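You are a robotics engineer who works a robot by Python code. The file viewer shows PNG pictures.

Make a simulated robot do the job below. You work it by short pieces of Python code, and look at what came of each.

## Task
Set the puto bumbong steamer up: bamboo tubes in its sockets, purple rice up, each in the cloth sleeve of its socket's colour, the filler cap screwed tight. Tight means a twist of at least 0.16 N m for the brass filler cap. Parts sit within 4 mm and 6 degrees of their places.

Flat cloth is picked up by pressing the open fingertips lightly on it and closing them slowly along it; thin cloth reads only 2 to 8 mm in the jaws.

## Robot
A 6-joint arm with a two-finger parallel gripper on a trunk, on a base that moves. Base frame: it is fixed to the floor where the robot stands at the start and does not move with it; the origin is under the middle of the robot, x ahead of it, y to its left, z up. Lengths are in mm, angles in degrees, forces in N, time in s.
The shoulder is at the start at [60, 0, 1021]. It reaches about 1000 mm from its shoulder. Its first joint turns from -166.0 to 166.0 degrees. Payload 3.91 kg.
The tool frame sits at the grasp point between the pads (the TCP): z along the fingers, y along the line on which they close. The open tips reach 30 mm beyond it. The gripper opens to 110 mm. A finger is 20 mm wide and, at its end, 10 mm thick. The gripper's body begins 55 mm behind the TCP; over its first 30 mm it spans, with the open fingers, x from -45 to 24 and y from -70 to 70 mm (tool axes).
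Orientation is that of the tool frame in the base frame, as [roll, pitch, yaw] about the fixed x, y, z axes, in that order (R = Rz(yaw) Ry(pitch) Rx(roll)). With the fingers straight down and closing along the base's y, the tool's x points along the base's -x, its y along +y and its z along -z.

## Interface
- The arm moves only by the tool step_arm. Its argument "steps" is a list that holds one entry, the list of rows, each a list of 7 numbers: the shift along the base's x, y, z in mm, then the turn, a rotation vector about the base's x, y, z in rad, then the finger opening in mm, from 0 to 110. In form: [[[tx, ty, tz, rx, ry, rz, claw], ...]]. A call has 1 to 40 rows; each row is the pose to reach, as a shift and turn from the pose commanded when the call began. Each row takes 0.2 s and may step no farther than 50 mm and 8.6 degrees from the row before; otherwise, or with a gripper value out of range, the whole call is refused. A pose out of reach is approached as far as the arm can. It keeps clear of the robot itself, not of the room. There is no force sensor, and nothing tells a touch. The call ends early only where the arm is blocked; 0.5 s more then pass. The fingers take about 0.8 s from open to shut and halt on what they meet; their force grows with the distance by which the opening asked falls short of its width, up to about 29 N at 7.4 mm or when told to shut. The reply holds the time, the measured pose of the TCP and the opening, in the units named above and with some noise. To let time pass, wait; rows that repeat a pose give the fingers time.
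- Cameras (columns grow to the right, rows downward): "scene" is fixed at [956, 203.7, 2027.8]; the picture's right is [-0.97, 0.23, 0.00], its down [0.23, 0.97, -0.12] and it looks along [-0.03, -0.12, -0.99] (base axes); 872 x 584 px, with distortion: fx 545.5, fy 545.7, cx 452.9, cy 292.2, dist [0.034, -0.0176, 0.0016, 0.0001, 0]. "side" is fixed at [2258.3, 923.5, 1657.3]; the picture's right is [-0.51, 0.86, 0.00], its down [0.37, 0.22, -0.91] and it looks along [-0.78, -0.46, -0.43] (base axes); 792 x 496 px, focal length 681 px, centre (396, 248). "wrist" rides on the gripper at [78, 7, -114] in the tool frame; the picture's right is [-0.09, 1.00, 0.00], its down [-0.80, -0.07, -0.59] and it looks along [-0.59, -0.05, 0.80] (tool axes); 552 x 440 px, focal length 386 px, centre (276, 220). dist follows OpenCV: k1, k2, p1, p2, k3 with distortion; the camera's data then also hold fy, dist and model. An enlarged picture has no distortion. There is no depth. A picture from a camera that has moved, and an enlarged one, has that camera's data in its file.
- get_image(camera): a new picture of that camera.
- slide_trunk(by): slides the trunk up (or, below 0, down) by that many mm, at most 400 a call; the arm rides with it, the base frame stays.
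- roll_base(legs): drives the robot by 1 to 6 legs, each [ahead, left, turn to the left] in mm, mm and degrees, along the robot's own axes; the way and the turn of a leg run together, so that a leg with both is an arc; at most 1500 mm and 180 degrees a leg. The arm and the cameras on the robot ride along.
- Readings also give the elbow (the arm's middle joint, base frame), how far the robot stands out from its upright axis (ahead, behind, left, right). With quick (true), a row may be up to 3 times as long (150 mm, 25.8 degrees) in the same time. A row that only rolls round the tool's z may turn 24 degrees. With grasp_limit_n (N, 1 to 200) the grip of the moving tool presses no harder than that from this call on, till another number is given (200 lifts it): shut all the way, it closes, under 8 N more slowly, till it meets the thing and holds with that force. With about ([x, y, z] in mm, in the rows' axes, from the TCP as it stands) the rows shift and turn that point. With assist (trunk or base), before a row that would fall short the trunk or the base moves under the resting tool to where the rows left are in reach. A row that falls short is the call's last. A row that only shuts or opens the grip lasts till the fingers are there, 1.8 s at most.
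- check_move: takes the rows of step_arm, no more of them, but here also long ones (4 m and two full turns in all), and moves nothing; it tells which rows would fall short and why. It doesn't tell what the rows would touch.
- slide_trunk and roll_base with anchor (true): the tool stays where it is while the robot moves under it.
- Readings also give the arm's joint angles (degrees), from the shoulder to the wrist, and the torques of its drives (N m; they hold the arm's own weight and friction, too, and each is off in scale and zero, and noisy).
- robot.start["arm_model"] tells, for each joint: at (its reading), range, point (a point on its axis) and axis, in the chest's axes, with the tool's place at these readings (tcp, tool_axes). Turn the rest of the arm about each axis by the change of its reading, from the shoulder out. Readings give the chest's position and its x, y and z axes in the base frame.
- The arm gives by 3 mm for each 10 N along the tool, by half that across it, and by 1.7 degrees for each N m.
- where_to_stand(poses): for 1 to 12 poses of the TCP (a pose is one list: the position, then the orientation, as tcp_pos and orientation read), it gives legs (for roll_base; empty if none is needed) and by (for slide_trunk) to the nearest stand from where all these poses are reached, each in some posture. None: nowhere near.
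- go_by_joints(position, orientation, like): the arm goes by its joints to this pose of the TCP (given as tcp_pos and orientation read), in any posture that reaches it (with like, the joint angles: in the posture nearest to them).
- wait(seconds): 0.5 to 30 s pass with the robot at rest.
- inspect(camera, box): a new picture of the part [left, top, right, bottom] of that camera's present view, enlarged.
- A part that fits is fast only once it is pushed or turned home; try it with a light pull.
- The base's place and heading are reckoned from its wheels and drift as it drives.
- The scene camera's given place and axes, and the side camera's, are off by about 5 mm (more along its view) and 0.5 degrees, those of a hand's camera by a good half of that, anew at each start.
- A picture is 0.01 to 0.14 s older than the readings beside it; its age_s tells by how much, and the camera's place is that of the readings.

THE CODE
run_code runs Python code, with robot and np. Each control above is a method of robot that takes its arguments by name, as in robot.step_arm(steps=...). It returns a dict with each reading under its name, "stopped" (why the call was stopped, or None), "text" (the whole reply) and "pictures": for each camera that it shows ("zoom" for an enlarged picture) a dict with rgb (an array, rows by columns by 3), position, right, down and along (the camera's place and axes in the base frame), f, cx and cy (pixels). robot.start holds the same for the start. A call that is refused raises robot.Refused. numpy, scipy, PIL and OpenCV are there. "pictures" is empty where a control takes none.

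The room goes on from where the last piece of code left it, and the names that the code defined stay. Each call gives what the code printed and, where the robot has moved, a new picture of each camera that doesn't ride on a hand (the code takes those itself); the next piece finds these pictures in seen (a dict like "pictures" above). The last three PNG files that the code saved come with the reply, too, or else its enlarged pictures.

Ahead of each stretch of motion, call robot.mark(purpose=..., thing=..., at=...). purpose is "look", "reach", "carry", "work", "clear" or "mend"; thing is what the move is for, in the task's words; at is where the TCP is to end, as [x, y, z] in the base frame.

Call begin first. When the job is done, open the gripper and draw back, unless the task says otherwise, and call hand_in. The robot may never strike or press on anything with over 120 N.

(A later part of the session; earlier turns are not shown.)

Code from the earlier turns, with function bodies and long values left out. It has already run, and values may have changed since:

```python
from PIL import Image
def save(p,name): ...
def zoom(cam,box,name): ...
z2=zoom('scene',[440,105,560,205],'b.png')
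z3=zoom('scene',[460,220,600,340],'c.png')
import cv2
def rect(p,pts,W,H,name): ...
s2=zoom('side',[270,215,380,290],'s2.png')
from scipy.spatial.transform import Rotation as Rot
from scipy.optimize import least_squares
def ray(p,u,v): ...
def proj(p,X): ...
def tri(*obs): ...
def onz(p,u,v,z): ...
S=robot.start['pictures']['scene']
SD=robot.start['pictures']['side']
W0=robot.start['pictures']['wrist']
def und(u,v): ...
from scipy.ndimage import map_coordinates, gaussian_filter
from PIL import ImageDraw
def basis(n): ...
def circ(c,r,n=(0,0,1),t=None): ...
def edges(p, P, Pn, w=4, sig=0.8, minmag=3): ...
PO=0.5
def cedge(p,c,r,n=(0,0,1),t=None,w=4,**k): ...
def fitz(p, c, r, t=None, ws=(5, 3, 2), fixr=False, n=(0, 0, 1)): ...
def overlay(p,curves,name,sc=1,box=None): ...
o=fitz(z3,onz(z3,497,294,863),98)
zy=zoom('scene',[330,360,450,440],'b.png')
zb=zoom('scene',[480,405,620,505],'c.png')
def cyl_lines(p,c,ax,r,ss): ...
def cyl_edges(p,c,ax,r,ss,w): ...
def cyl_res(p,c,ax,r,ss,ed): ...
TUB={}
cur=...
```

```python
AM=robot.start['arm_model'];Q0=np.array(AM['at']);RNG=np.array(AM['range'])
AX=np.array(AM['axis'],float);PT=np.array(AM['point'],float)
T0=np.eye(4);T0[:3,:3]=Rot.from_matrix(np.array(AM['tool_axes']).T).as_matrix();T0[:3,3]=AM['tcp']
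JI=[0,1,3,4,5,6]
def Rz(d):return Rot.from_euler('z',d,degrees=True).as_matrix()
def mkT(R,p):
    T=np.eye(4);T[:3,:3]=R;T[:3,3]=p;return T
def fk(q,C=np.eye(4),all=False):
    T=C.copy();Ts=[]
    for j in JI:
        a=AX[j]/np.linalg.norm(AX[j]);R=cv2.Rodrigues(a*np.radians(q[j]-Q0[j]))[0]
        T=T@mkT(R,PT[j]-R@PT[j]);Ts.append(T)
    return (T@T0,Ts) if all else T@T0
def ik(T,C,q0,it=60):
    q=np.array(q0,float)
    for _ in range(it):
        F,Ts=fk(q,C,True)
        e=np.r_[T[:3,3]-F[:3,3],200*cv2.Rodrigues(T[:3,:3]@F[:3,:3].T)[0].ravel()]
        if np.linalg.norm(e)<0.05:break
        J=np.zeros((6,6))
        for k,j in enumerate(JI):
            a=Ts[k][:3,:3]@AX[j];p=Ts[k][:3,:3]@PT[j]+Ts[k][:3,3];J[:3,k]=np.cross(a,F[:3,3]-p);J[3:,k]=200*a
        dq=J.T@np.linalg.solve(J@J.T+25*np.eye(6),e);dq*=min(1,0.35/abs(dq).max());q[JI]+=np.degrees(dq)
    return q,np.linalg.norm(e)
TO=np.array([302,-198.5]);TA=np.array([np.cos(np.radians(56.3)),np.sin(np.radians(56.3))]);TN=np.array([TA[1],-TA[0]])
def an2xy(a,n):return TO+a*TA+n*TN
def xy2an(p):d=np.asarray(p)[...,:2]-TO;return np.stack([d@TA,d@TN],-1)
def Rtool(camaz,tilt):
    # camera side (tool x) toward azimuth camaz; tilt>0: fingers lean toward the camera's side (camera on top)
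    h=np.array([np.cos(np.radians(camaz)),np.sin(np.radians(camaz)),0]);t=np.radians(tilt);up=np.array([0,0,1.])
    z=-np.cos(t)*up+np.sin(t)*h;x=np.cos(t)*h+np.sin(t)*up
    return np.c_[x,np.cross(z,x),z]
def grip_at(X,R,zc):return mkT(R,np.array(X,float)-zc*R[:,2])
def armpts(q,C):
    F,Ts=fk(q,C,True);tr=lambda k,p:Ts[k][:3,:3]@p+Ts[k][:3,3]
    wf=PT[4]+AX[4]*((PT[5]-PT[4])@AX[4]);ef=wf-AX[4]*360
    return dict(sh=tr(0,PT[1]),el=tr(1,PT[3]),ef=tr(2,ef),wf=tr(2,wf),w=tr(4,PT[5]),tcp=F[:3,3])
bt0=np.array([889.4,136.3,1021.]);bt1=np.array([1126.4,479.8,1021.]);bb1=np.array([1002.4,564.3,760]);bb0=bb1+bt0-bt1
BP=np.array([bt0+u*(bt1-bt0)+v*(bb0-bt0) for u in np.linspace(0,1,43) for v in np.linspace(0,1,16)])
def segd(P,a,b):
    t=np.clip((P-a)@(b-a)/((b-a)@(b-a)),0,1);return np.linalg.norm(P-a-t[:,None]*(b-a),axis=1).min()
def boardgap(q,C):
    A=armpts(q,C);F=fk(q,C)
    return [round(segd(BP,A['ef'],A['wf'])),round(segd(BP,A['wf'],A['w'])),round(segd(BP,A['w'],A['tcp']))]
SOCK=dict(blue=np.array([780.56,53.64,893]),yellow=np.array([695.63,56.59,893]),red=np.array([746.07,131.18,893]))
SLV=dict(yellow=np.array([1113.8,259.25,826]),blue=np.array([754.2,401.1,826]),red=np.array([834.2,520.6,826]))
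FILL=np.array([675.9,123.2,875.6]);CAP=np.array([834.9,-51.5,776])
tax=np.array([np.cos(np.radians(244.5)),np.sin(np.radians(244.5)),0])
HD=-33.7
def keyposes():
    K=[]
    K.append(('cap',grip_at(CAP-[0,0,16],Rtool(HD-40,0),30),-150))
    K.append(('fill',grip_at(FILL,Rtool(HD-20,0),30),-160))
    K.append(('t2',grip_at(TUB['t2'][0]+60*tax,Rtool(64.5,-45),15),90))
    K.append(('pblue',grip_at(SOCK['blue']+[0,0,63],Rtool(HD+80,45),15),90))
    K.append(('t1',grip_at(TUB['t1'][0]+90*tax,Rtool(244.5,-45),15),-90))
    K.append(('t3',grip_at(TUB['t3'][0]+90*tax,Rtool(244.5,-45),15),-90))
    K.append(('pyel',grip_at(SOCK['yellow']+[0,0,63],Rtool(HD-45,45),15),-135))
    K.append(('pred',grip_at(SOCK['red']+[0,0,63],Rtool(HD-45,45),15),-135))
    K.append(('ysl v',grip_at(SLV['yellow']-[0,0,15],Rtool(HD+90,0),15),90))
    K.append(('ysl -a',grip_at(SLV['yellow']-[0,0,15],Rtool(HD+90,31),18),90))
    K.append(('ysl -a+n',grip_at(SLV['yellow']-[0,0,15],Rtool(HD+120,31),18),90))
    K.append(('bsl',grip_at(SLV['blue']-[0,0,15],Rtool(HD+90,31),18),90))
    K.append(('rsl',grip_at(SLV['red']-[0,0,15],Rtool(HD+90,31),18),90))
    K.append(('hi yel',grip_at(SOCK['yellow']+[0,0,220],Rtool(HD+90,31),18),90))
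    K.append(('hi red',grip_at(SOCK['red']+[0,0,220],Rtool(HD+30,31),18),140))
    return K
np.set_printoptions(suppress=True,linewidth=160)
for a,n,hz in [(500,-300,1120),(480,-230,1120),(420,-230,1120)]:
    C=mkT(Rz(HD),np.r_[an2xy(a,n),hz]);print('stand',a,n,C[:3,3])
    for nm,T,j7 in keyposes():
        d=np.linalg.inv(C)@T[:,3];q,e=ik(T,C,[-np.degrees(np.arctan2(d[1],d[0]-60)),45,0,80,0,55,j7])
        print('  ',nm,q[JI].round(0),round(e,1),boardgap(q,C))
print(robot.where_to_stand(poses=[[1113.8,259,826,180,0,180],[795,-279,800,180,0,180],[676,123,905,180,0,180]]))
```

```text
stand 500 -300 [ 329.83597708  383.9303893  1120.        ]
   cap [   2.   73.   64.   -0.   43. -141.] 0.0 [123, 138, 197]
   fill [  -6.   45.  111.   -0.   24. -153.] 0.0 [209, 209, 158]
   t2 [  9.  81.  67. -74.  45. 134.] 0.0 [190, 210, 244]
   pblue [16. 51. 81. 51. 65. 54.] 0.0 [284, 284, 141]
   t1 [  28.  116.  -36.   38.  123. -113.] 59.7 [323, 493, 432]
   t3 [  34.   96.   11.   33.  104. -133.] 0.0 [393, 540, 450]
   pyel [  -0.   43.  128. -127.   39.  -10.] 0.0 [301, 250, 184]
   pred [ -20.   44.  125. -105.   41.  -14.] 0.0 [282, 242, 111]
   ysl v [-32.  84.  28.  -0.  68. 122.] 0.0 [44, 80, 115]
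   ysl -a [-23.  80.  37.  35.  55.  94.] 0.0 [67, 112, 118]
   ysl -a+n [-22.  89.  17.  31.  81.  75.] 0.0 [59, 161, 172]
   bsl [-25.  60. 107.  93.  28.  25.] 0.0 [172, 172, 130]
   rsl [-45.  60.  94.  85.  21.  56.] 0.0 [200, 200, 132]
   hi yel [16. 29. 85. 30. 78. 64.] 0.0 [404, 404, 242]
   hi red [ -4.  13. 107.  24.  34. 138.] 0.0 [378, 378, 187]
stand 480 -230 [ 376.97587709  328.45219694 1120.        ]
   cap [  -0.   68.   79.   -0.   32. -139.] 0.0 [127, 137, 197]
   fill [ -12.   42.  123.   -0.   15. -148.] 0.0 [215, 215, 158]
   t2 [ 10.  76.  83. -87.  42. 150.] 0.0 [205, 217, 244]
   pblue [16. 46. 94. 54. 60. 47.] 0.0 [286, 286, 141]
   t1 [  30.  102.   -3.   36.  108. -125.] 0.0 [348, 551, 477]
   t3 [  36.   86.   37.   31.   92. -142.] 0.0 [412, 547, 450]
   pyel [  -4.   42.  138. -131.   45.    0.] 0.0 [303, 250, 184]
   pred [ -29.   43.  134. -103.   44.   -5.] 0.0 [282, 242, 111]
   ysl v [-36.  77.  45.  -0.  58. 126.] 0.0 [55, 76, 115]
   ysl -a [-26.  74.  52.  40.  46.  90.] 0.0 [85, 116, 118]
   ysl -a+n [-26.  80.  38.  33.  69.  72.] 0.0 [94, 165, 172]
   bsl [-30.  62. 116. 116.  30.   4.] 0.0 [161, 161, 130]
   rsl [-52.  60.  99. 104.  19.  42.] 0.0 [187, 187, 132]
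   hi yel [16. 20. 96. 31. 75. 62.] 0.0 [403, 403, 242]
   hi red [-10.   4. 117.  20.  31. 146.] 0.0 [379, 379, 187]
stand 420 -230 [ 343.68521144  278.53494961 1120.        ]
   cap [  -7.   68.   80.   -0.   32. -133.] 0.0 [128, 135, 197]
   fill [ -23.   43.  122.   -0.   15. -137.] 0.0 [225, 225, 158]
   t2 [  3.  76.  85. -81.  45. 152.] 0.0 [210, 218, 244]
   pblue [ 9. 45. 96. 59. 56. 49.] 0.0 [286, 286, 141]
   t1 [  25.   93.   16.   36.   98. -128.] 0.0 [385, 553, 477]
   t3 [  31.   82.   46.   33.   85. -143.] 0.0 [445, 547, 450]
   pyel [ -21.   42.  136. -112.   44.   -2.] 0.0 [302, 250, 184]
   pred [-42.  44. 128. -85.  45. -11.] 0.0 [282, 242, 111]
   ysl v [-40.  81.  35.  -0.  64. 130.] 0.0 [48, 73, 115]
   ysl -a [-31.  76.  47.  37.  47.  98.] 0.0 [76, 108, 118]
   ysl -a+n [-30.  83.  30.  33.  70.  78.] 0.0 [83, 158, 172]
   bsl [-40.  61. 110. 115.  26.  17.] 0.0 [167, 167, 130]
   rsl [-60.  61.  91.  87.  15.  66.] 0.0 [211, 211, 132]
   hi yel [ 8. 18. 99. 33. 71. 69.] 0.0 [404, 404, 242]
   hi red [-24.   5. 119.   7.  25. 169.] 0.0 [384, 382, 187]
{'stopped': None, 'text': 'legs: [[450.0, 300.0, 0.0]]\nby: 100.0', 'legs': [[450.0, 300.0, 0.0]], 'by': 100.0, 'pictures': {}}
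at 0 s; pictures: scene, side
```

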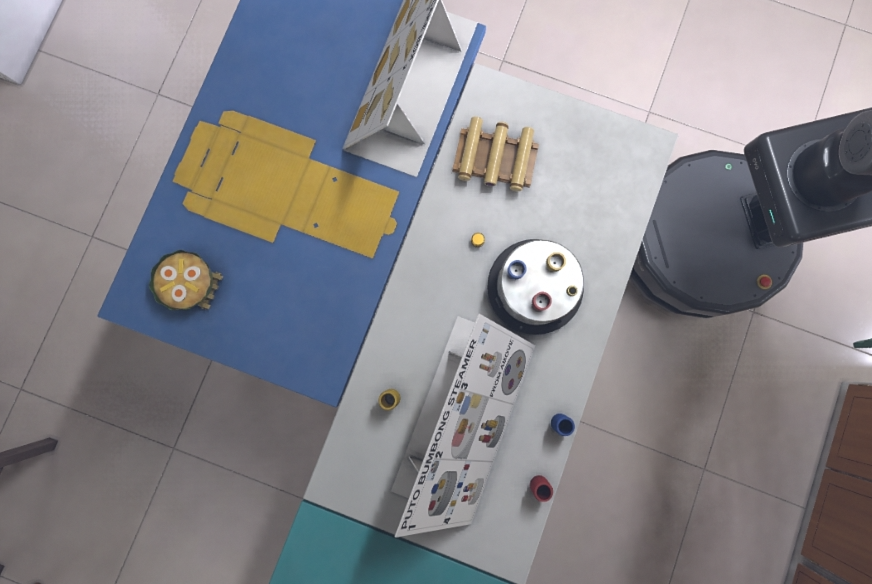

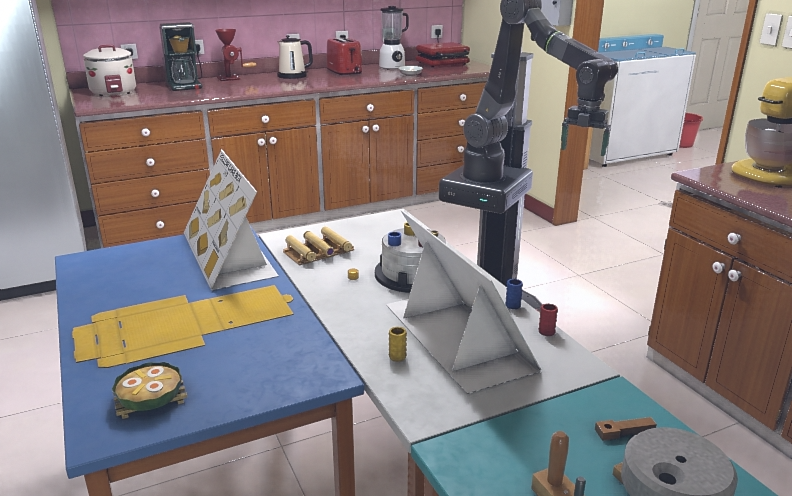

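```python
def keyposes():
    K=[]
    K.append(('cap',grip_at(CAP-[0,0,16],Rtool(HD-40,0),30),-150))
    K.append(('fill',grip_at(FILL,Rtool(HD-10,0),30),-160))
    K.append(('t2',grip_at(TUB['t2'][0]+60*tax,Rtool(64.5,-45),15),90))
    K.append(('pred',grip_at(SOCK['red']+[0,0,63],Rtool(HD+90,45),15),90))
    K.append(('pblue',grip_at(SOCK['blue']+[0,0,63],Rtool(HD+90,45),15),90))
    K.append(('pyel',grip_at(SOCK['yellow']+[0,0,63],Rtool(HD+90,45),15),90))
    K.append(('t1',grip_at(TUB['t1'][0]+90*tax,Rtool(244.5,-45),15),-90))
    K.append(('t3',grip_at(TUB['t3'][0]+90*tax,Rtool(244.5,-45),15),-90))
    K.append(('ysl -a',grip_at(SLV['yellow']-[0,0,15],Rtool(HD+100,22),18),90))
    K.append(('bsl',grip_at(SLV['blue']-[0,0,15],Rtool(HD+120,22),18),90))
    K.append(('rsl',grip_at(SLV['red']-[0,0,15],Rtool(HD+120,22),18),90))
    K.append(('rsl2',grip_at(SLV['red']-[0,0,15],Rtool(HD-60,22),18),-90))
    K.append(('s yel',grip_at(SOCK['yellow']+[0,0,55],Rtool(HD+90,22),18),90))
    K.append(('s blue',grip_at(SOCK['blue']+[0,0,55],Rtool(HD+125,22),18),90))
    K.append(('s red',grip_at(SOCK['red']+[0,0,55],Rtool(HD-50,22),18),-120))
    K.append(('s red hi',grip_at(SOCK['red']+[0,0,200],Rtool(HD-50,22),18),-120))
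    return K
for a,n,hz in [(400,-260,1020),(400,-260,1120),(300,-300,1020),(600,-260,1120)]:
    C=mkT(Rz(HD),np.r_[an2xy(a,n),hz]);print('stand',a,n,C[:3,3])
    for nm,T,j7 in keyposes():
        d=np.linalg.inv(C)@T[:,3];q,e=ik(T,C,[-np.degrees(np.arctan2(d[1],d[0]-60)),45,0,80,0,55,j7])
        print('  ',nm,q[JI].round(0),round(e,1),boardgap(q,C))
g0=zoom('side',[530,45,650,165],'a.png');g1=zoom('side',[420,130,560,230],'b.png')
```

```text
stand 400 -260 [ 307.62969923  278.54119999 1020.        ]
   cap [  -9.   59.   77.   -0.   45. -131.] 0.0 [128, 134, 197]
   fill [ -24.   27.  115.   -0.   38. -146.] 0.0 [226, 226, 158]
   t2 [ -1.  66.  83. -68.  49. 137.] 0.0 [201, 211, 244]
   pred [-1. 30. 99. 52. 63. 61.] 0.0 [253, 253, 120]
   pblue [ 4. 37. 87. 49. 70. 62.] 0.0 [277, 277, 141]
   pyel [11. 32. 97. 47. 71. 54.] 0.0 [328, 328, 199]
   t1 [  23.   86.   16.   38.  102. -121.] 0.0 [389, 548, 477]
   t3 [  29.   73.   48.   34.   90. -136.] 0.0 [441, 542, 450]
   ysl -a [-34.  74.  33.  22.  66. 106.] 0.0 [53, 104, 131]
   bsl [-52.  44. 101.  39.  33.  79.] 0.0 [217, 188, 128]
   rsl [-62.  51.  82.  31.  38.  99.] 0.0 [236, 190, 129]
   rsl2 [-76.  60.  71. -16.  66. -35.] 0.0 [312, 264, 135]
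   s yel [ -1.  25. 100.  27.  57.  76.] 0.0 [273, 273, 195]
   s blue [-8. 37. 81. 20. 73. 55.] 0.0 [205, 205, 135]
   s red [-38.  26. 111. -31.  47. -70.] 0.0 [249, 217, 110]
   s red hi [-38.  13.  98. -24.  70. -83.] 0.0 [333, 327, 169]
stand 400 -260 [ 307.62969923  278.54119999 1120.        ]
   cap [  -9.   70.   74.   -0.   36. -131.] 0.0 [128, 134, 197]
   fill [ -24.   44.  117.   -0.   20. -146.] 0.0 [227, 226, 158]
   t2 [  0.  77.  79. -75.  47. 146.] 0.0 [207, 215, 244]
   pred [  0.  44. 100.  59.  55.  46.] 0.0 [251, 251, 120]
   pblue [ 5. 48. 88. 53. 62. 51.] 0.0 [279, 279, 141]
   pyel [12. 45. 98. 52. 62. 42.] 0.0 [329, 329, 199]
   t1 [  23.   97.    8.   38.  100. -123.] 0.0 [392, 549, 477]
   t3 [  29.   83.   43.   34.   86. -140.] 0.0 [451, 545, 450]
   ysl -a [-34.  83.  30.  23.  60. 103.] 0.0 [65, 107, 131]
   bsl [-50.  59.  97.  53.  26.  62.] 0.0 [200, 188, 128]
   rsl [-62.  63.  80.  38.  31.  90.] 0.0 [229, 190, 129]
   rsl2 [-76.  70.  69. -18.  58. -32.] 0.0 [313, 264, 135]
   s yel [ -0.  38. 103.  33.  44.  65.] 0.0 [271, 271, 195]
   s blue [-8. 47. 84. 22. 61. 50.] 0.0 [204, 204, 135]
   s red [-36.  39. 117. -47.  31. -52.] 0.0 [258, 217, 110]
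   s red hi [-38.  21. 108. -28.  54. -75.] 0.0 [337, 327, 169]
stand 300 -300 [ 218.8670916   217.53956487 1020.        ]
   cap [ -17.   63.   66.   -0.   51. -123.] 0.0 [132, 133, 197]
   fill [ -34.   34.  103.   -0.   43. -135.] 0.0 [237, 232, 158]
   t2 [-11.  69.  72. -57.  58. 133.] 0.0 [205, 210, 244]
   pred [-14.  34.  92.  55.  57.  71.] 0.0 [256, 256, 120]
   pblue [-7. 40. 81. 51. 64. 72.] 0.0 [277, 277, 141]
   pyel [-2. 33. 93. 52. 64. 64.] 0.0 [329, 329, 199]
   t1 [  15.   85.   17.   41.   97. -115.] 0.0 [438, 545, 477]
   t3 [  20.   71.   51.   39.   85. -131.] 0.0 [480, 539, 450]
   ysl -a [-38.  96. -17.  19.  90. 120.] 17.5 [2, 83, 123]
   bsl [-56.  51.  84.  32.  40.  92.] 0.0 [229, 188, 128]
   rsl [-64.  61.  62.  25.  48. 108.] 0.0 [242, 190, 129]
   rsl2 [-75.  72.  43. -16.  81. -40.] 0.0 [311, 264, 135]
   s yel [-14.  29.  94.  27.  54.  89.] 0.0 [278, 278, 195]
   s blue [-17.  43.  71.  22.  74.  65.] 0.0 [208, 208, 135]
   s red [-45.  35.  95. -27.  55. -69.] 0.0 [250, 217, 110]
   s red hi [-45.  24.  84. -23.  75. -79.] 0.0 [335, 327, 169]
stand 600 -260 [ 418.59858471  444.93202441 1120.        ]
   cap [  12.   72.   68.   -0.   40. -151.] 0.0 [120, 144, 197]
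   fill [  10.   44.  114.   -0.   22. -180.] 0.0 [194, 194, 158]
   t2 [ 20.  80.  70. -85.  39. 135.] 0.0 [181, 211, 244]
   pred [25. 48. 91. 43. 70. 39.] 0.0 [251, 251, 120]
   pblue [26. 54. 76. 41. 77. 45.] 0.0 [281, 281, 141]
   pyel [34. 52. 83. 37. 78. 37.] 0.0 [330, 330, 199]
   t1 [  35.  115.  -36.   34.  128. -122.] 85.8 [266, 471, 408]
   t3 [  42.  109.  -18.   32.  122. -131.] 15.2 [319, 533, 444]
   ysl -a [-18.  74.  51.  27.  55.  83.] 0.0 [92, 129, 131]
   bsl [-22.  58. 112.  60.  25.  23.] 0.0 [159, 159, 128]
   rsl [-43.  58. 102.  57.  26.  50.] 0.0 [189, 189, 129]
   rsl2 [-69.  61. 107. -35.  31. -19.] 0.0 [315, 264, 135]
   s yel [26. 44. 92. 24. 57. 49.] 0.0 [271, 271, 195]
   s blue [14. 50. 78. 15. 69. 33.] 0.0 [205, 205, 135]
   s red [  1.  37. 127. -84.  17. -50.] 0.0 [259, 217, 110]
   s red hi [  -7.   16.  115.  -29.   41. -102.] 0.0 [323, 323, 169]
at 0 s; pictures: a.png, b.png
```

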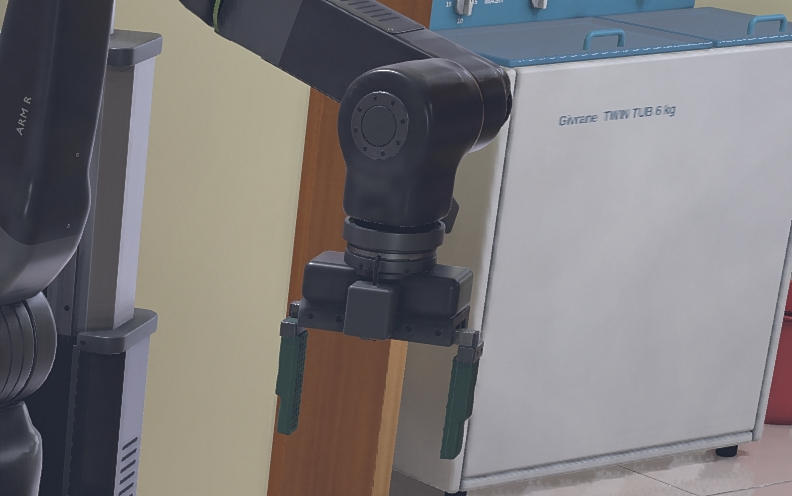

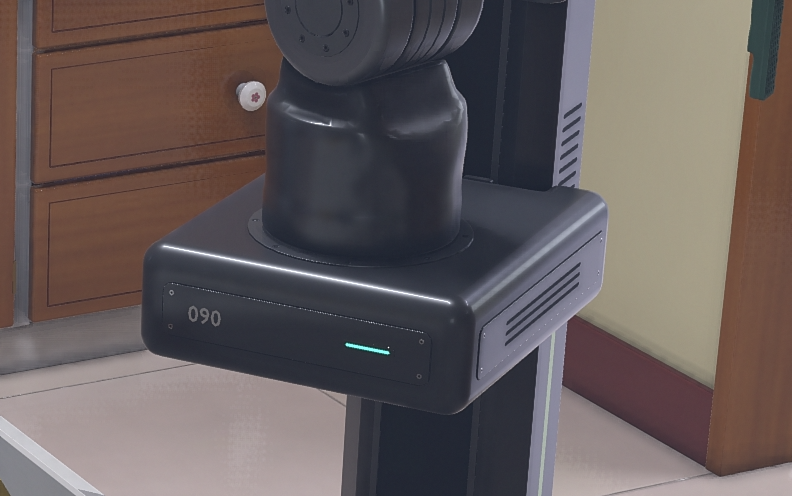

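```python
tg=an2xy(400,-255);th=np.radians(HD)
leg=Rz(-HD/2)[:2,:2]@tg*(th/2)/np.sin(th/2);print(tg,leg)
robot.mark(purpose='reach',thing='brass filler cap',at=[835,-52,790])
r=robot.roll_base(legs=[[float(leg[0]),float(leg[1]),HD]]);print(r['text']);last=r
```

```text
[311.78946984 275.76697785] [221.64880333 359.46413847]
t: 2.9
tcp_pos: [750.9, 464.8, 1075.6]
orientation: [-179.9, 0.0, 145.7]
grip_width: 110.0
joint angles: [-72.7, 22.0, 0.0, 85.5, 0.0, 72.5, 72.7]
joint torques: [0.55, -16.34, 0.28, -8.47, -0.81, 0.08, 0.15]
elbow: [452.8, 310.3, 1437.8]
trunk travel left (down, up): [-436.0, 104.0]
robot x, y, heading: [313.8, 268.4, -34.2]
stands out: [299.0, 280.0, 475.0, 280.0]
chest position: [314.4, 275.3, 1020.9]
chest axes: [[0.8262, -0.5633, 0.0], [0.5633, 0.8262, -0.0014], [0.0008, 0.0011, 1.0]]
at 3 s; pictures: scene, side
```

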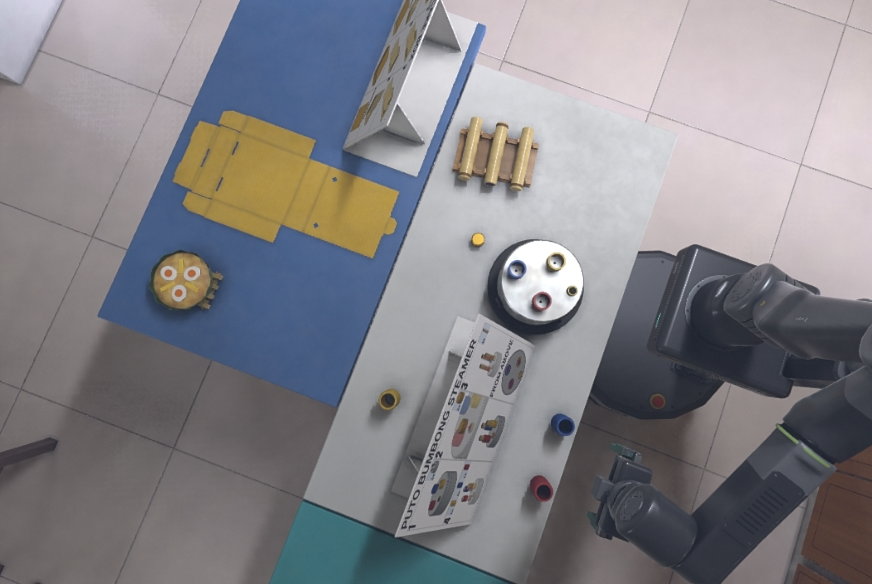

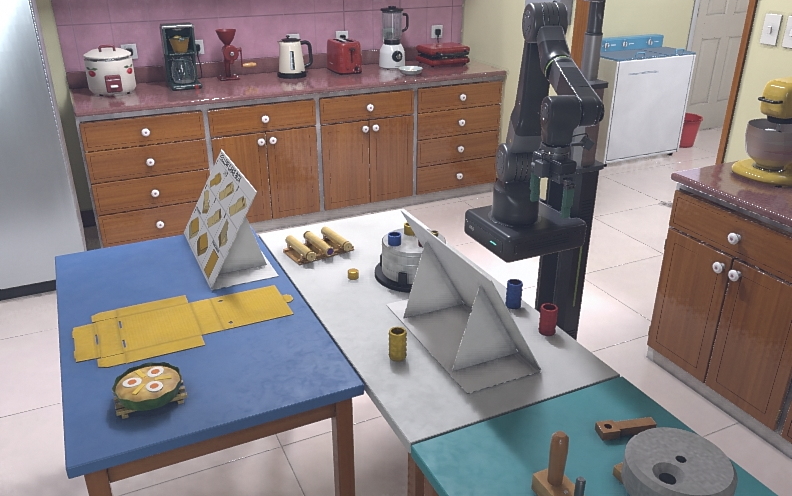

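```python
for i in range(5):
    r=robot.get_image(camera='wrist');p=r['pictures']['wrist']
    print(r.keys() if i==0 else '', r.get('tcp_pos'),r.get('orientation'),r.get('chest position'),r.get('robot x, y, heading'),p['position'],p['along'],p['right'])
print(r['text'])
wA=p;save(p,'w.png')
gA=zoom('scene',[570,430,710,570],'a.png');gAs=zoom('side',[500,120,610,230],'b.png')
```

```text
dict_keys(['stopped', 'text', 'taken', 'pictures']) None None None None [ 690.1  514.5 1190.1] [ 0.4601 -0.3785 -0.8031] [ 0.6338  0.7735 -0.0014]
 None None None None [ 690.1  514.5 1190.1] [ 0.4601 -0.3785 -0.8031] [ 0.6338  0.7735 -0.0014]
 None None None None [ 690.1  514.5 1190.1] [ 0.4601 -0.3785 -0.8031] [ 0.6338  0.7735 -0.0014]
 None None None None [ 690.1  514.5 1190.1] [ 0.4601 -0.3785 -0.8031] [ 0.6338  0.7735 -0.0014]
 None None None None [ 690.1  514.5 1190.1] [ 0.4601 -0.3785 -0.8031] [ 0.6338  0.7735 -0.0014]
taken
at 3 s; pictures: w.png, a.png, b.png
```

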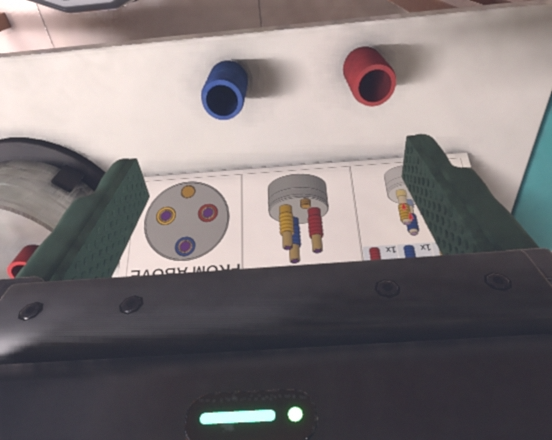

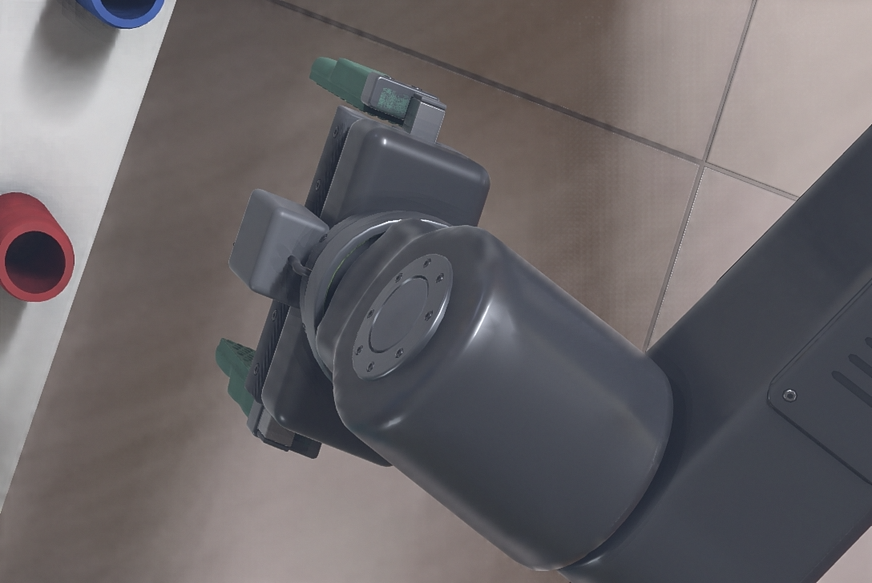

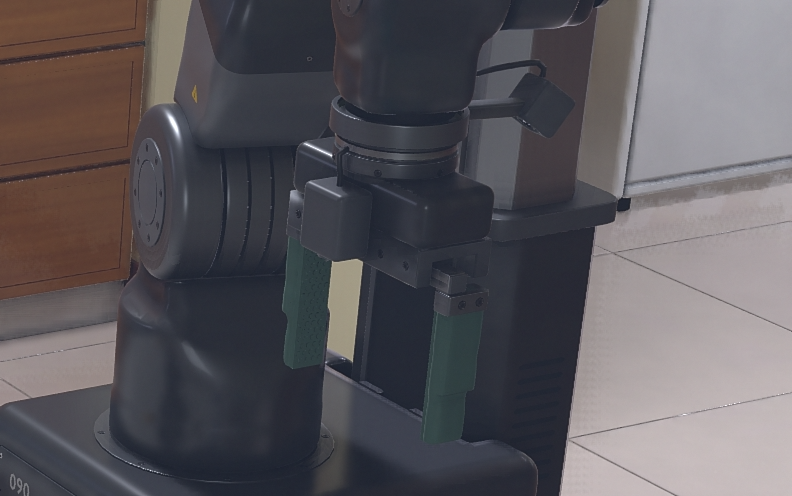

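```python
def Tof(r):return mkT(Rot.from_euler('xyz',r['orientation'],degrees=True).as_matrix(),r['tcp_pos'])
def Tcam(p):
    R=Rot.from_matrix(np.c_[p['right'],p['down'],p['along']]).as_matrix();return mkT(R,p['position'])
def Cof(r):return mkT(Rot.from_matrix(np.array(r['chest axes']).T).as_matrix(),r['chest position'])
print((np.linalg.inv(Tof(robot.start))@Tcam(W0)).round(4));print((np.linalg.inv(Tof(last))@Tcam(wA)).round(4))
print(fk(last['joint angles'],Cof(last))[:3,3],last['tcp_pos'])
wAb=zoom('wrist',[175,45,275,125],'a.png');wAr=zoom('wrist',[320,35,420,115],'b.png')
for p,s in ((wAb,'blue'),(wAr,'red')):
    u={'blue':(222,98),'red':(375,86)}[s]
    c=onz(wA,*u,826);o=fitz(p,c,15.25,ws=(10,5,3));print(s,o,SLV[s],fitz(p,o[0],19.4,ws=(4,3)),p['f'],p['position'])
```

```text
[[  -0.0867   -0.8005   -0.5931   78.4957]
 [   0.9962   -0.0703   -0.0508    7.7044]
 [  -0.0011   -0.5952    0.8036 -112.0768]
 [   0.        0.        0.        1.    ]]
[[  -0.0877   -0.8001   -0.5934   78.234 ]
 [   0.9961   -0.0706   -0.052     6.5949]
 [  -0.0003   -0.5957    0.8032 -114.5117]
 [   0.        0.        0.        1.    ]]
[ 750.85439783  464.65706411 1077.48061594] [750.9, 464.8, 1075.6]
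blue (array([756.21, 392.93, 826.  ]), np.float64(15.36), 0.13, 72) [754.2 401.1 826. ] (array([756.18, 392.97, 826.  ]), np.float64(19.51), 0.17, 68) 2120.0 [ 690.1  514.5 1190.1]
red (array([836.82, 513.21, 826.  ]), np.float64(15.35), 0.13, 72) [834.2 520.6 826. ] (array([836.77, 513.21, 826.  ]), np.float64(19.48), 0.18, 61) 2120.0 [ 690.1  514.5 1190.1]
at 3 s; pictures: a.png, b.png
```

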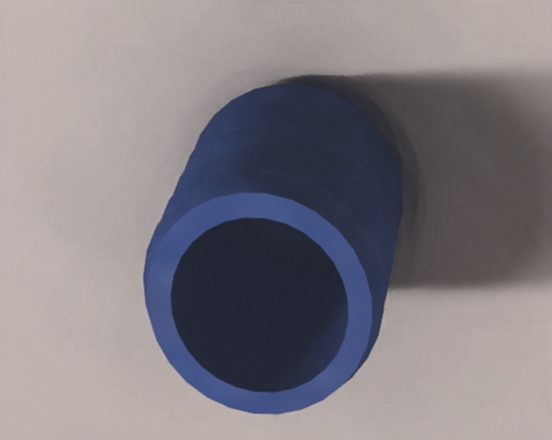

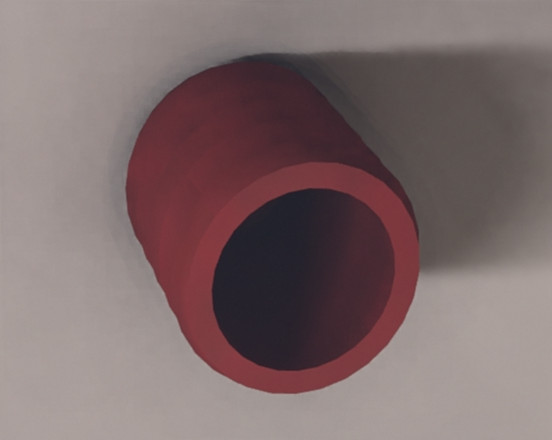

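```python
print((np.linalg.inv(Cof(robot.start))@Tcam(W0))[:3,3],(np.linalg.inv(Cof(last))@Tcam(wA))[:3,3])
print((np.linalg.inv(fk(robot.start['joint angles'],Cof(robot.start)))@Tcam(W0)).round(4));print((np.linalg.inv(fk(last['joint angles'],Cof(last)))@Tcam(wA)).round(4))
XC0=np.linalg.inv(fk(Q0,Cof(robot.start)))@Tcam(W0)
def toolcam(p,X):
    q=dict(p);q['position']=X[:3,3];q['right']=X[:3,0];q['down']=X[:3,1];q['along']=X[:3,2];return q
fL=zoom('wrist',[20,140,180,285],'a.png');fR=zoom('wrist',[385,120,545,270],'b.png')
def fingerwire(w):
    out=[]
    for s in (1,-1):
        for x in (10,-10): out.append(np.array([[x,s*w/2,z] for z in np.arange(-40,31,2)]))
        for y in (w/2,w/2+10): out.append(np.array([[x,s*y,30] for x in np.arange(-10,11,1)]))
        out.append(np.array([[10,s*(w/2+10),z] for z in np.arange(0,31,2)]))
    return out
for p,n in ((fL,'a.png'),(fR,'b.png')):
    q=toolcam(p,XC0);q['rgb']=np.clip(255*(np.asarray(p['rgb'])/255.)**0.65,0,255);overlay(q,fingerwire(110),n,2)
```

```text
[175.5        410.39666444 169.692598  ] [175.66608427 409.04273669 169.76818429]
[[  -0.0868   -0.8015   -0.5917   78.3682]
 [   0.9962   -0.0692   -0.0523    8.5684]
 [   0.0009   -0.594     0.8045 -113.1093]
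 [   0.        0.        0.        1.    ]]
[[  -0.088    -0.8001   -0.5934   78.2832]
 [   0.9961   -0.0698   -0.0535    6.9543]
 [   0.0014   -0.5958    0.8031 -112.614 ]
 [   0.        0.        0.        1.    ]]
at 3 s; pictures: a.png, b.png
```

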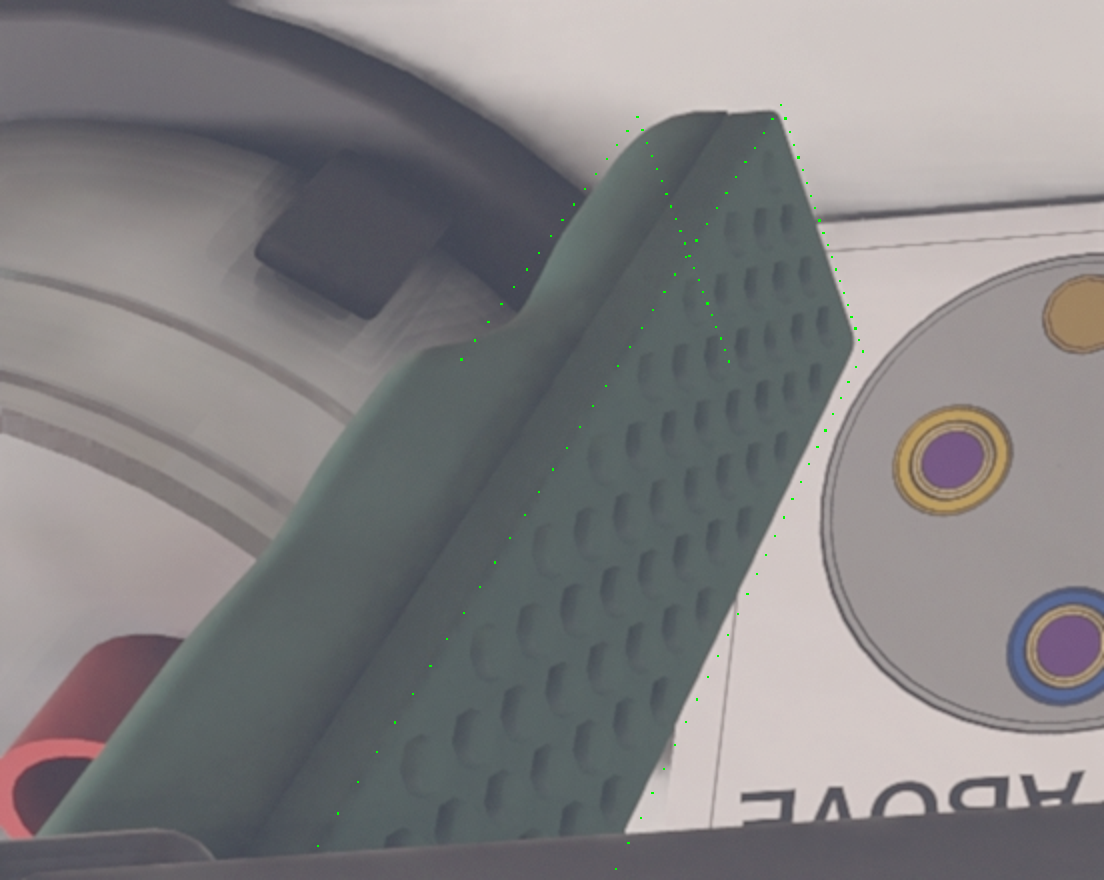

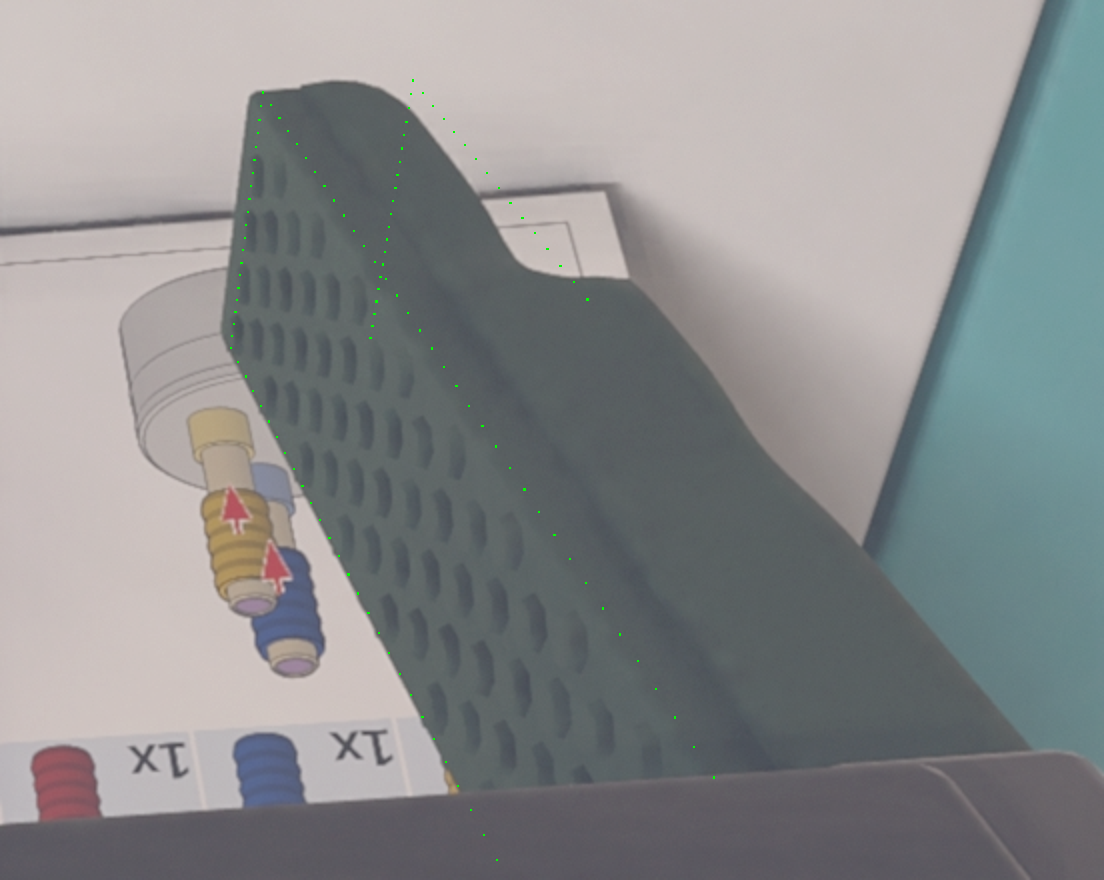

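```python
from scipy.interpolate import CubicSpline, PchipInterpolator
from scipy.spatial.transform import Slerp
def rv(R):return Rot.from_matrix(R).as_rotvec()
def rm(v):return Rot.from_rotvec(v).as_matrix()
def dense(ws,n=60):
    # ws: list of (T,grip); smooth path through them
    d=[0]
    for (A,_),(B,_) in zip(ws[:-1],ws[1:]):
        d.append(d[-1]+max(np.linalg.norm(A[:3,3]-B[:3,3])/45,np.degrees(np.linalg.norm(rv(B[:3,:3]@A[:3,:3].T)))/8,1e-3))
    d=np.array(d);s=np.concatenate([np.linspace(a,b,n,endpoint=False) for a,b in zip(d[:-1],d[1:])]+[[d[-1]]])
    P=PchipInterpolator(d,[w[0][:3,3] for w in ws])(s) if len(ws)>2 else np.array([ws[0][0][:3,3]+(ws[1][0][:3,3]-ws[0][0][:3,3])*u/d[-1] for u in s])
    R=Slerp(d,Rot.from_matrix([w[0][:3,:3] for w in ws]))(s).as_matrix()
    G=np.interp(s,d,[w[1] for w in ws]);return P,R,G
def plan(ws,v=42,w=7.8,ease=True):
    P,R,G=dense([(Tc,Gc)]+ws)
    ds=np.maximum(np.linalg.norm(np.diff(P,axis=0),axis=1)/v,np.degrees(Rot.from_matrix(R[1:]@R[:-1].transpose(0,2,1)).magnitude())/w)
    s=np.r_[0,np.cumsum(ds+1e-9)];L=s[-1]
    if ease and L>2.5:
        n=int(np.ceil(L+1));st=np.ones(n);st[0]=st[-1]=0.5;u=np.cumsum(st)/st.sum()*L
    else:
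        n=max(1,int(np.ceil(L-1e-3)));u=np.arange(1,n+1)/n*L
    u=np.clip(u,0,L);RS=Slerp(s,Rot.from_matrix(R))(u).as_matrix()
    return [(mkT(RS[i],[np.interp(x,s,P[:,k]) for k in range(3)]),float(np.interp(x,s,G))) for i,x in enumerate(u)]
def torows(seq):return [[*map(float,T[:3,3]-Tc[:3,3]),*map(float,rv(T[:3,:3]@Tc[:3,:3].T)),float(np.clip(g,0,110))] for T,g in seq]
def sim(seq,every=3):
    q=np.array(last['joint angles']);C=Cof(last)
    for i,(T,g) in enumerate(seq):
        q2,e=ik(T,C,q);dq=abs(q2-q).max();q=q2
        if i%every==0 or i==len(seq)-1 or e>1:print(i,T[:3,3].round(0),round(g),q[JI].round(0),'dq',round(dq),'e',round(e,1),boardgap(q,C))
LOG=[]
def run(seq,**kw):
    global Tc,Gc,last
    assert len(seq)<=40
    r=robot.step_arm(steps=[torows(seq)],**kw);Tc=seq[-1][0].copy();Gc=seq[-1][1];last=r;LOG.append((Tc.copy(),r))
    Tm=Tof(r);print('t',r['t'],'stopped',r['stopped'],'tcp',r['tcp_pos'],'err',(Tm[:3,3]-Tc[:3,3]).round(1),np.degrees(rv(Tm[:3,:3]@Tc[:3,:3].T)).round(2),'grip',r['grip_width'],'\n q',r['joint angles'],'tau',r['joint torques'],'chest',r['chest position'],list(r['pictures']))
    return r
Tc=mkT(Rtool(145.72,0),[750.9,464.7,1076.8]);Gc=110
seq=plan([(mkT(Rtool(205,0),[725,250,1078]),110),(mkT(Rtool(262,0),[745,55,1065]),110)]);sim(seq)
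print(robot.check_move(steps=[torows(seq)])['text'])
robot.mark(purpose='reach',thing='brass filler cap',at=[835,-52,790])
r=run(seq);print(r['text'])
wB=robot.get_image(camera='wrist')['pictures']['wrist'];save(wB,'w.png')
print((np.linalg.inv(Tof(r))@Tcam(wB)).round(4));print((np.linalg.inv(Tc)@Tcam(wB)).round(4));print((np.linalg.inv(fk(r['joint angles'],Cof(r)))@Tcam(wB)).round(4))
```

```text
0 [ 748.  450. 1077.] 110 [-71.  21.  87.  -0.  72.  68.] dq 5 e 0.0 [442, 394, 284]
3 [ 733.  365. 1078.] 110 [-63.  15.  95.  -0.  71.  35.] dq 11 e 0.0 [411, 368, 253]
6 [ 726.  281. 1078.] 110 [-51.  12.  98.   0.  70.   1.] dq 12 e 0.0 [375, 340, 217]
9 [ 726.  200. 1077.] 110 [-38.  12.  98.   0.  70. -35.] dq 12 e 0.0 [335, 314, 180]
12 [ 733.  120. 1071.] 110 [-26.  15.  95.   0.  70. -71.] dq 12 e 0.0 [298, 297, 164]
15 [ 745.   55. 1065.] 110 [-17.  20.  90.   0.  70. -99.] dq 5 e 0.0 [279, 279, 171]
every row is in reach
t 7.3 stopped None tcp [743.4, 54.3, 1063.6] err [-1.6 -0.7 -1.4] [ 0.17 -0.23 -0.2 ] grip 110.0 
 q [-17.2, 19.6, 0.0, 90.8, 0.2, 69.3, -99.1] tau [0.73, -14.94, 0.44, -7.99, -0.81, 0.08, 0.13] chest [312.3, 272.2, 1020.8] []
t: 7.3
tcp_pos: [743.4, 54.3, 1063.6]
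orientation: [-179.8, 0.2, -98.2]
grip_width: 110.0
joint angles: [-17.2, 19.6, 0.0, 90.8, 0.2, 69.3, -99.1]
joint torques: [0.73, -14.94, 0.44, -7.99, -0.81, 0.08, 0.13]
elbow: [454.8, 212.3, 1443.3]
joints allow a turn about the tool's z of: [270.0, -70.0]
trunk travel left (down, up): [-436.0, 104.0]
robot x, y, heading: [313.9, 268.4, -34.2]
stands out: [547.0, 280.0, 280.0, 280.0]
chest position: [312.3, 272.2, 1020.8]
chest axes: [[0.8263, -0.5633, -0.0006], [0.5633, 0.8263, -0.0003], [0.0007, -0.0001, 1.0]]
[[  -0.0845   -0.8014   -0.5922   77.5464]
 [   0.9964   -0.0679   -0.0503    6.2511]
 [   0.0001   -0.5943    0.8043 -114.4939]
 [   0.        0.        0.        1.    ]]
[[  -0.088    -0.7991   -0.5948   78.8377]
 [   0.9961   -0.0686   -0.0552    8.4098]
 [   0.0033   -0.5973    0.802  -112.8   ]
 [   0.        0.        0.        1.    ]]
[[  -0.0871   -0.8012   -0.592    75.9171]
 [   0.9962   -0.0713   -0.0501    4.8851]
 [  -0.0021   -0.5941    0.8044 -113.0592]
 [   0.        0.        0.        1.    ]]
at 7 s; pictures: scene, side, w.png
```

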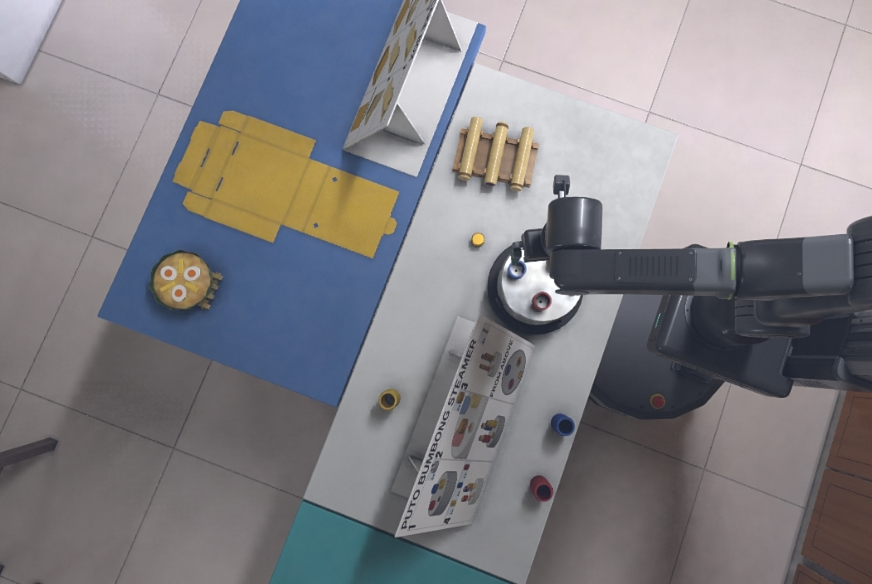

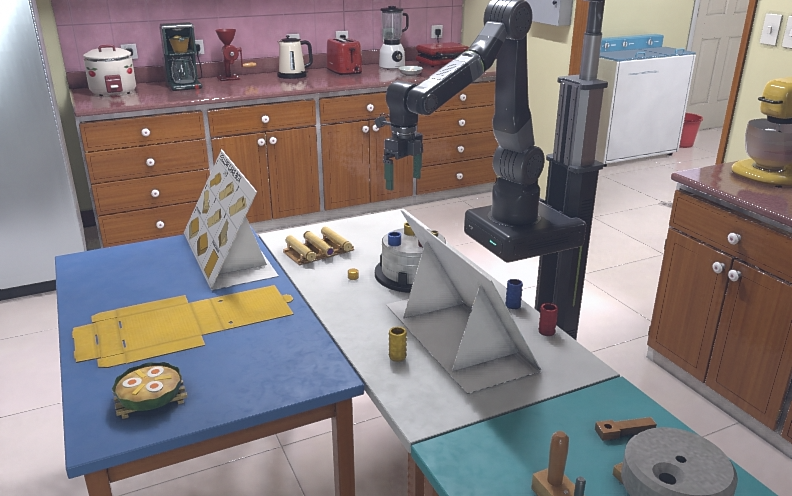

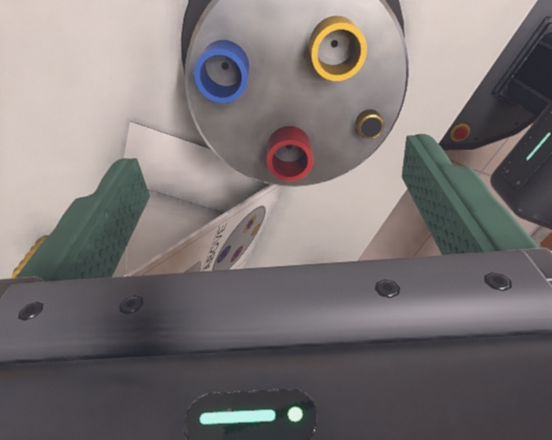

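```python
def wz(X,half=45,name='z.png',w0=None):
    p=w0 if w0 is not None else robot.get_image(camera='wrist')['pictures']['wrist']
    u,v=proj(p,X);hw=half*552/440
    u=min(max(u,hw),552-hw);v=min(max(v,half),440-half)
    return zoom('wrist',[float(u-hw),float(v-half),float(u+hw),float(v+half)],name)
OFF=np.array([2,-7,0.])
B={}
for n in SOCK:
    B[n]=wz(SOCK[n]+OFF,42,'z.png',wB)
    uv={'blue':(221,74),'yellow':(338,53),'red':(290,159)}[n]
    o=fitz(B[n],onz(wB,*uv,893),15.1,ws=(8,4,3));o2=fitz(B[n],o[0],18.95,ws=(4,3));print(n,o,o2,o[0]-SOCK[n])
B['fill']=wz(FILL+OFF,37,'a.png',wB)
o=fitz(B['fill'],onz(wB,371,126,875.6),8.8,ws=(6,4,3));print(o,o[0]-FILL)
fL2=zoom('wrist',[60,145,170,275],'b.png');fR2=zoom('wrist',[385,125,495,265],'c.png')
gBs=zoom('side',[350,100,460,205],'z.png');gB=zoom('scene',[490,165,630,305],'z.png')
```

```text
blue (array([784.2 ,  50.13, 893.  ]), np.float64(15.17), 0.2, 72) (array([784.2 ,  50.13, 893.  ]), np.float64(19.07), 0.21, 72) [ 3.64 -3.51  0.  ]
yellow (array([698.84,  53.19, 893.  ]), np.float64(15.15), 0.22, 72) (array([698.85,  53.19, 893.  ]), np.float64(19.04), 0.24, 71) [ 3.21 -3.4   0.  ]
red (array([749.57, 128.16, 893.  ]), np.float64(15.15), 0.21, 72) (array([749.56, 128.16, 893.  ]), np.float64(19.05), 0.17, 71) [ 3.5  -3.02  0.  ]
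(array([678.89, 120.59, 875.6 ]), np.float64(9.48), 0.71, 63) [ 2.99 -2.61  0.  ]
at 7 s; pictures: b.png, c.png, z.png
```

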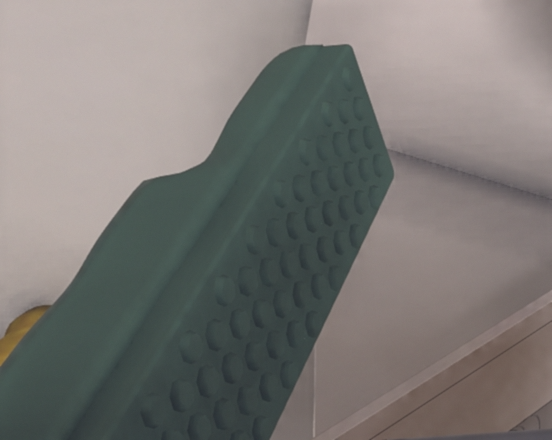

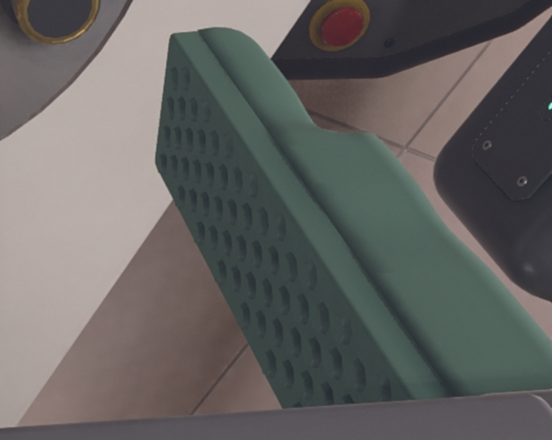

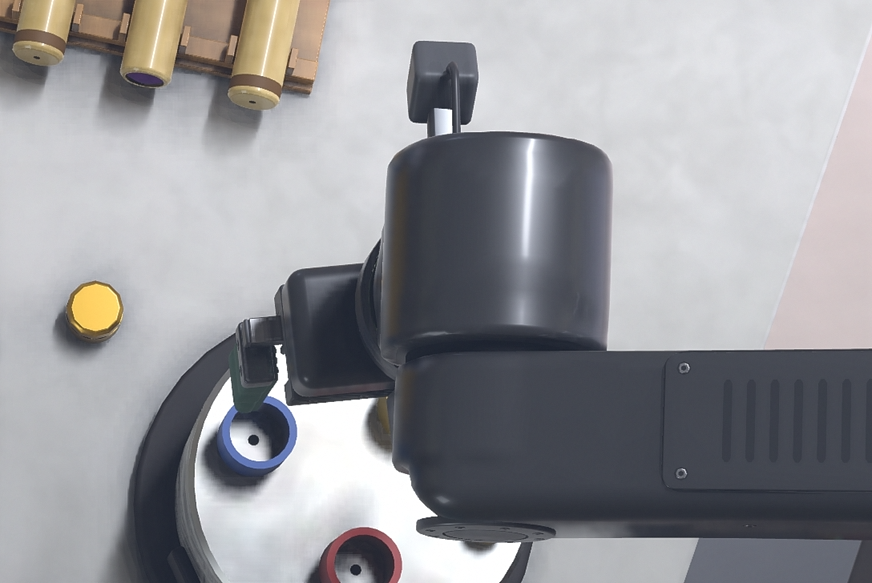

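```python
Xs=[np.linalg.inv(Tof(a))@Tcam(b) for a,b in ((robot.start,W0),(LOG[0][1],wB))]
XN=mkT(Rot.from_matrix([x[:3,:3] for x in Xs]+[XC0[:3,:3]]).mean().as_matrix(),[78.1,6.9,-113.7])
def dX(X,x):return mkT(rm(np.radians(x[3:6]))@X[:3,:3],X[:3,3]+x[:3])
def flines(s,ho,hw,zt):
    return [np.array([[x,s*ho,zt] for x in np.linspace(-hw+1.5,hw-1.5,16)]),
            np.array([[-hw,s*ho,z] for z in np.linspace(-14,zt-2,24)]),
            np.array([[hw,s*(ho+y),zt] for y in np.linspace(0.9,2.3,5)])]
def line_edges(q,L,w):
    P=proj(q,L);T=P[-1]-P[0];T/=np.linalg.norm(T);N=np.tile([T[1],-T[0]],(len(P),1));E,ok=edges(q,P,N,w);return E,N,ok
FP=[(fL,-1),(fR,1),(fL2,-1),(fR2,1)]
x=np.r_[np.zeros(6),55,10,30];x0=x.copy();sg=np.r_[2.5,2.5,2.5,.3,.3,.3,.15,.3,.3]
for w in (8,4,3):
    ED=[[line_edges(toolcam(p,dX(XN,x)),L,w) for L in flines(s,*x[6:])] for p,s in FP]
    def f(x):
        out=[]
        for (p,s),ed in zip(FP,ED):
            q=toolcam(p,dX(XN,x))
            for L,(E,N,ok) in zip(flines(s,*x[6:]),ed):out.append(((proj(q,L)-E)*N).sum(1)[ok]/0.5)
        return np.concatenate(out+[(x-x0)/sg*3])
    s_=least_squares(f,x,loss='soft_l1');x=s_.x;print(x.round(2),np.median(abs(s_.fun)).round(2))
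XF=dX(XN,x);print(XF.round(4))
for (p,s),n in zip(FP[2:],('a.png','b.png')):overlay(toolcam(p,XF),flines(s,*x[6:])+[np.array([[x[7],s*x[6],z] for z in np.linspace(-30,30,30)])],n,2)
save(B['fill'],'c.png')
```

```text
[ 0.2   0.35 -0.77  0.02  0.05  0.33 55.    9.35 30.01] 1.67
[ 0.18  0.66 -0.61  0.05  0.05  0.43 55.    9.27 30.01] 1.4
[ 0.22  0.76 -0.79  0.11  0.05  0.42 55.    9.22 30.01] 1.46
[[  -0.0934   -0.8011   -0.5912   78.3189]
 [   0.9956   -0.0739   -0.057     7.6646]
 [   0.002    -0.594     0.8045 -114.4907]
 [   0.        0.        0.        1.    ]]
at 7 s; pictures: a.png, b.png, c.png
```

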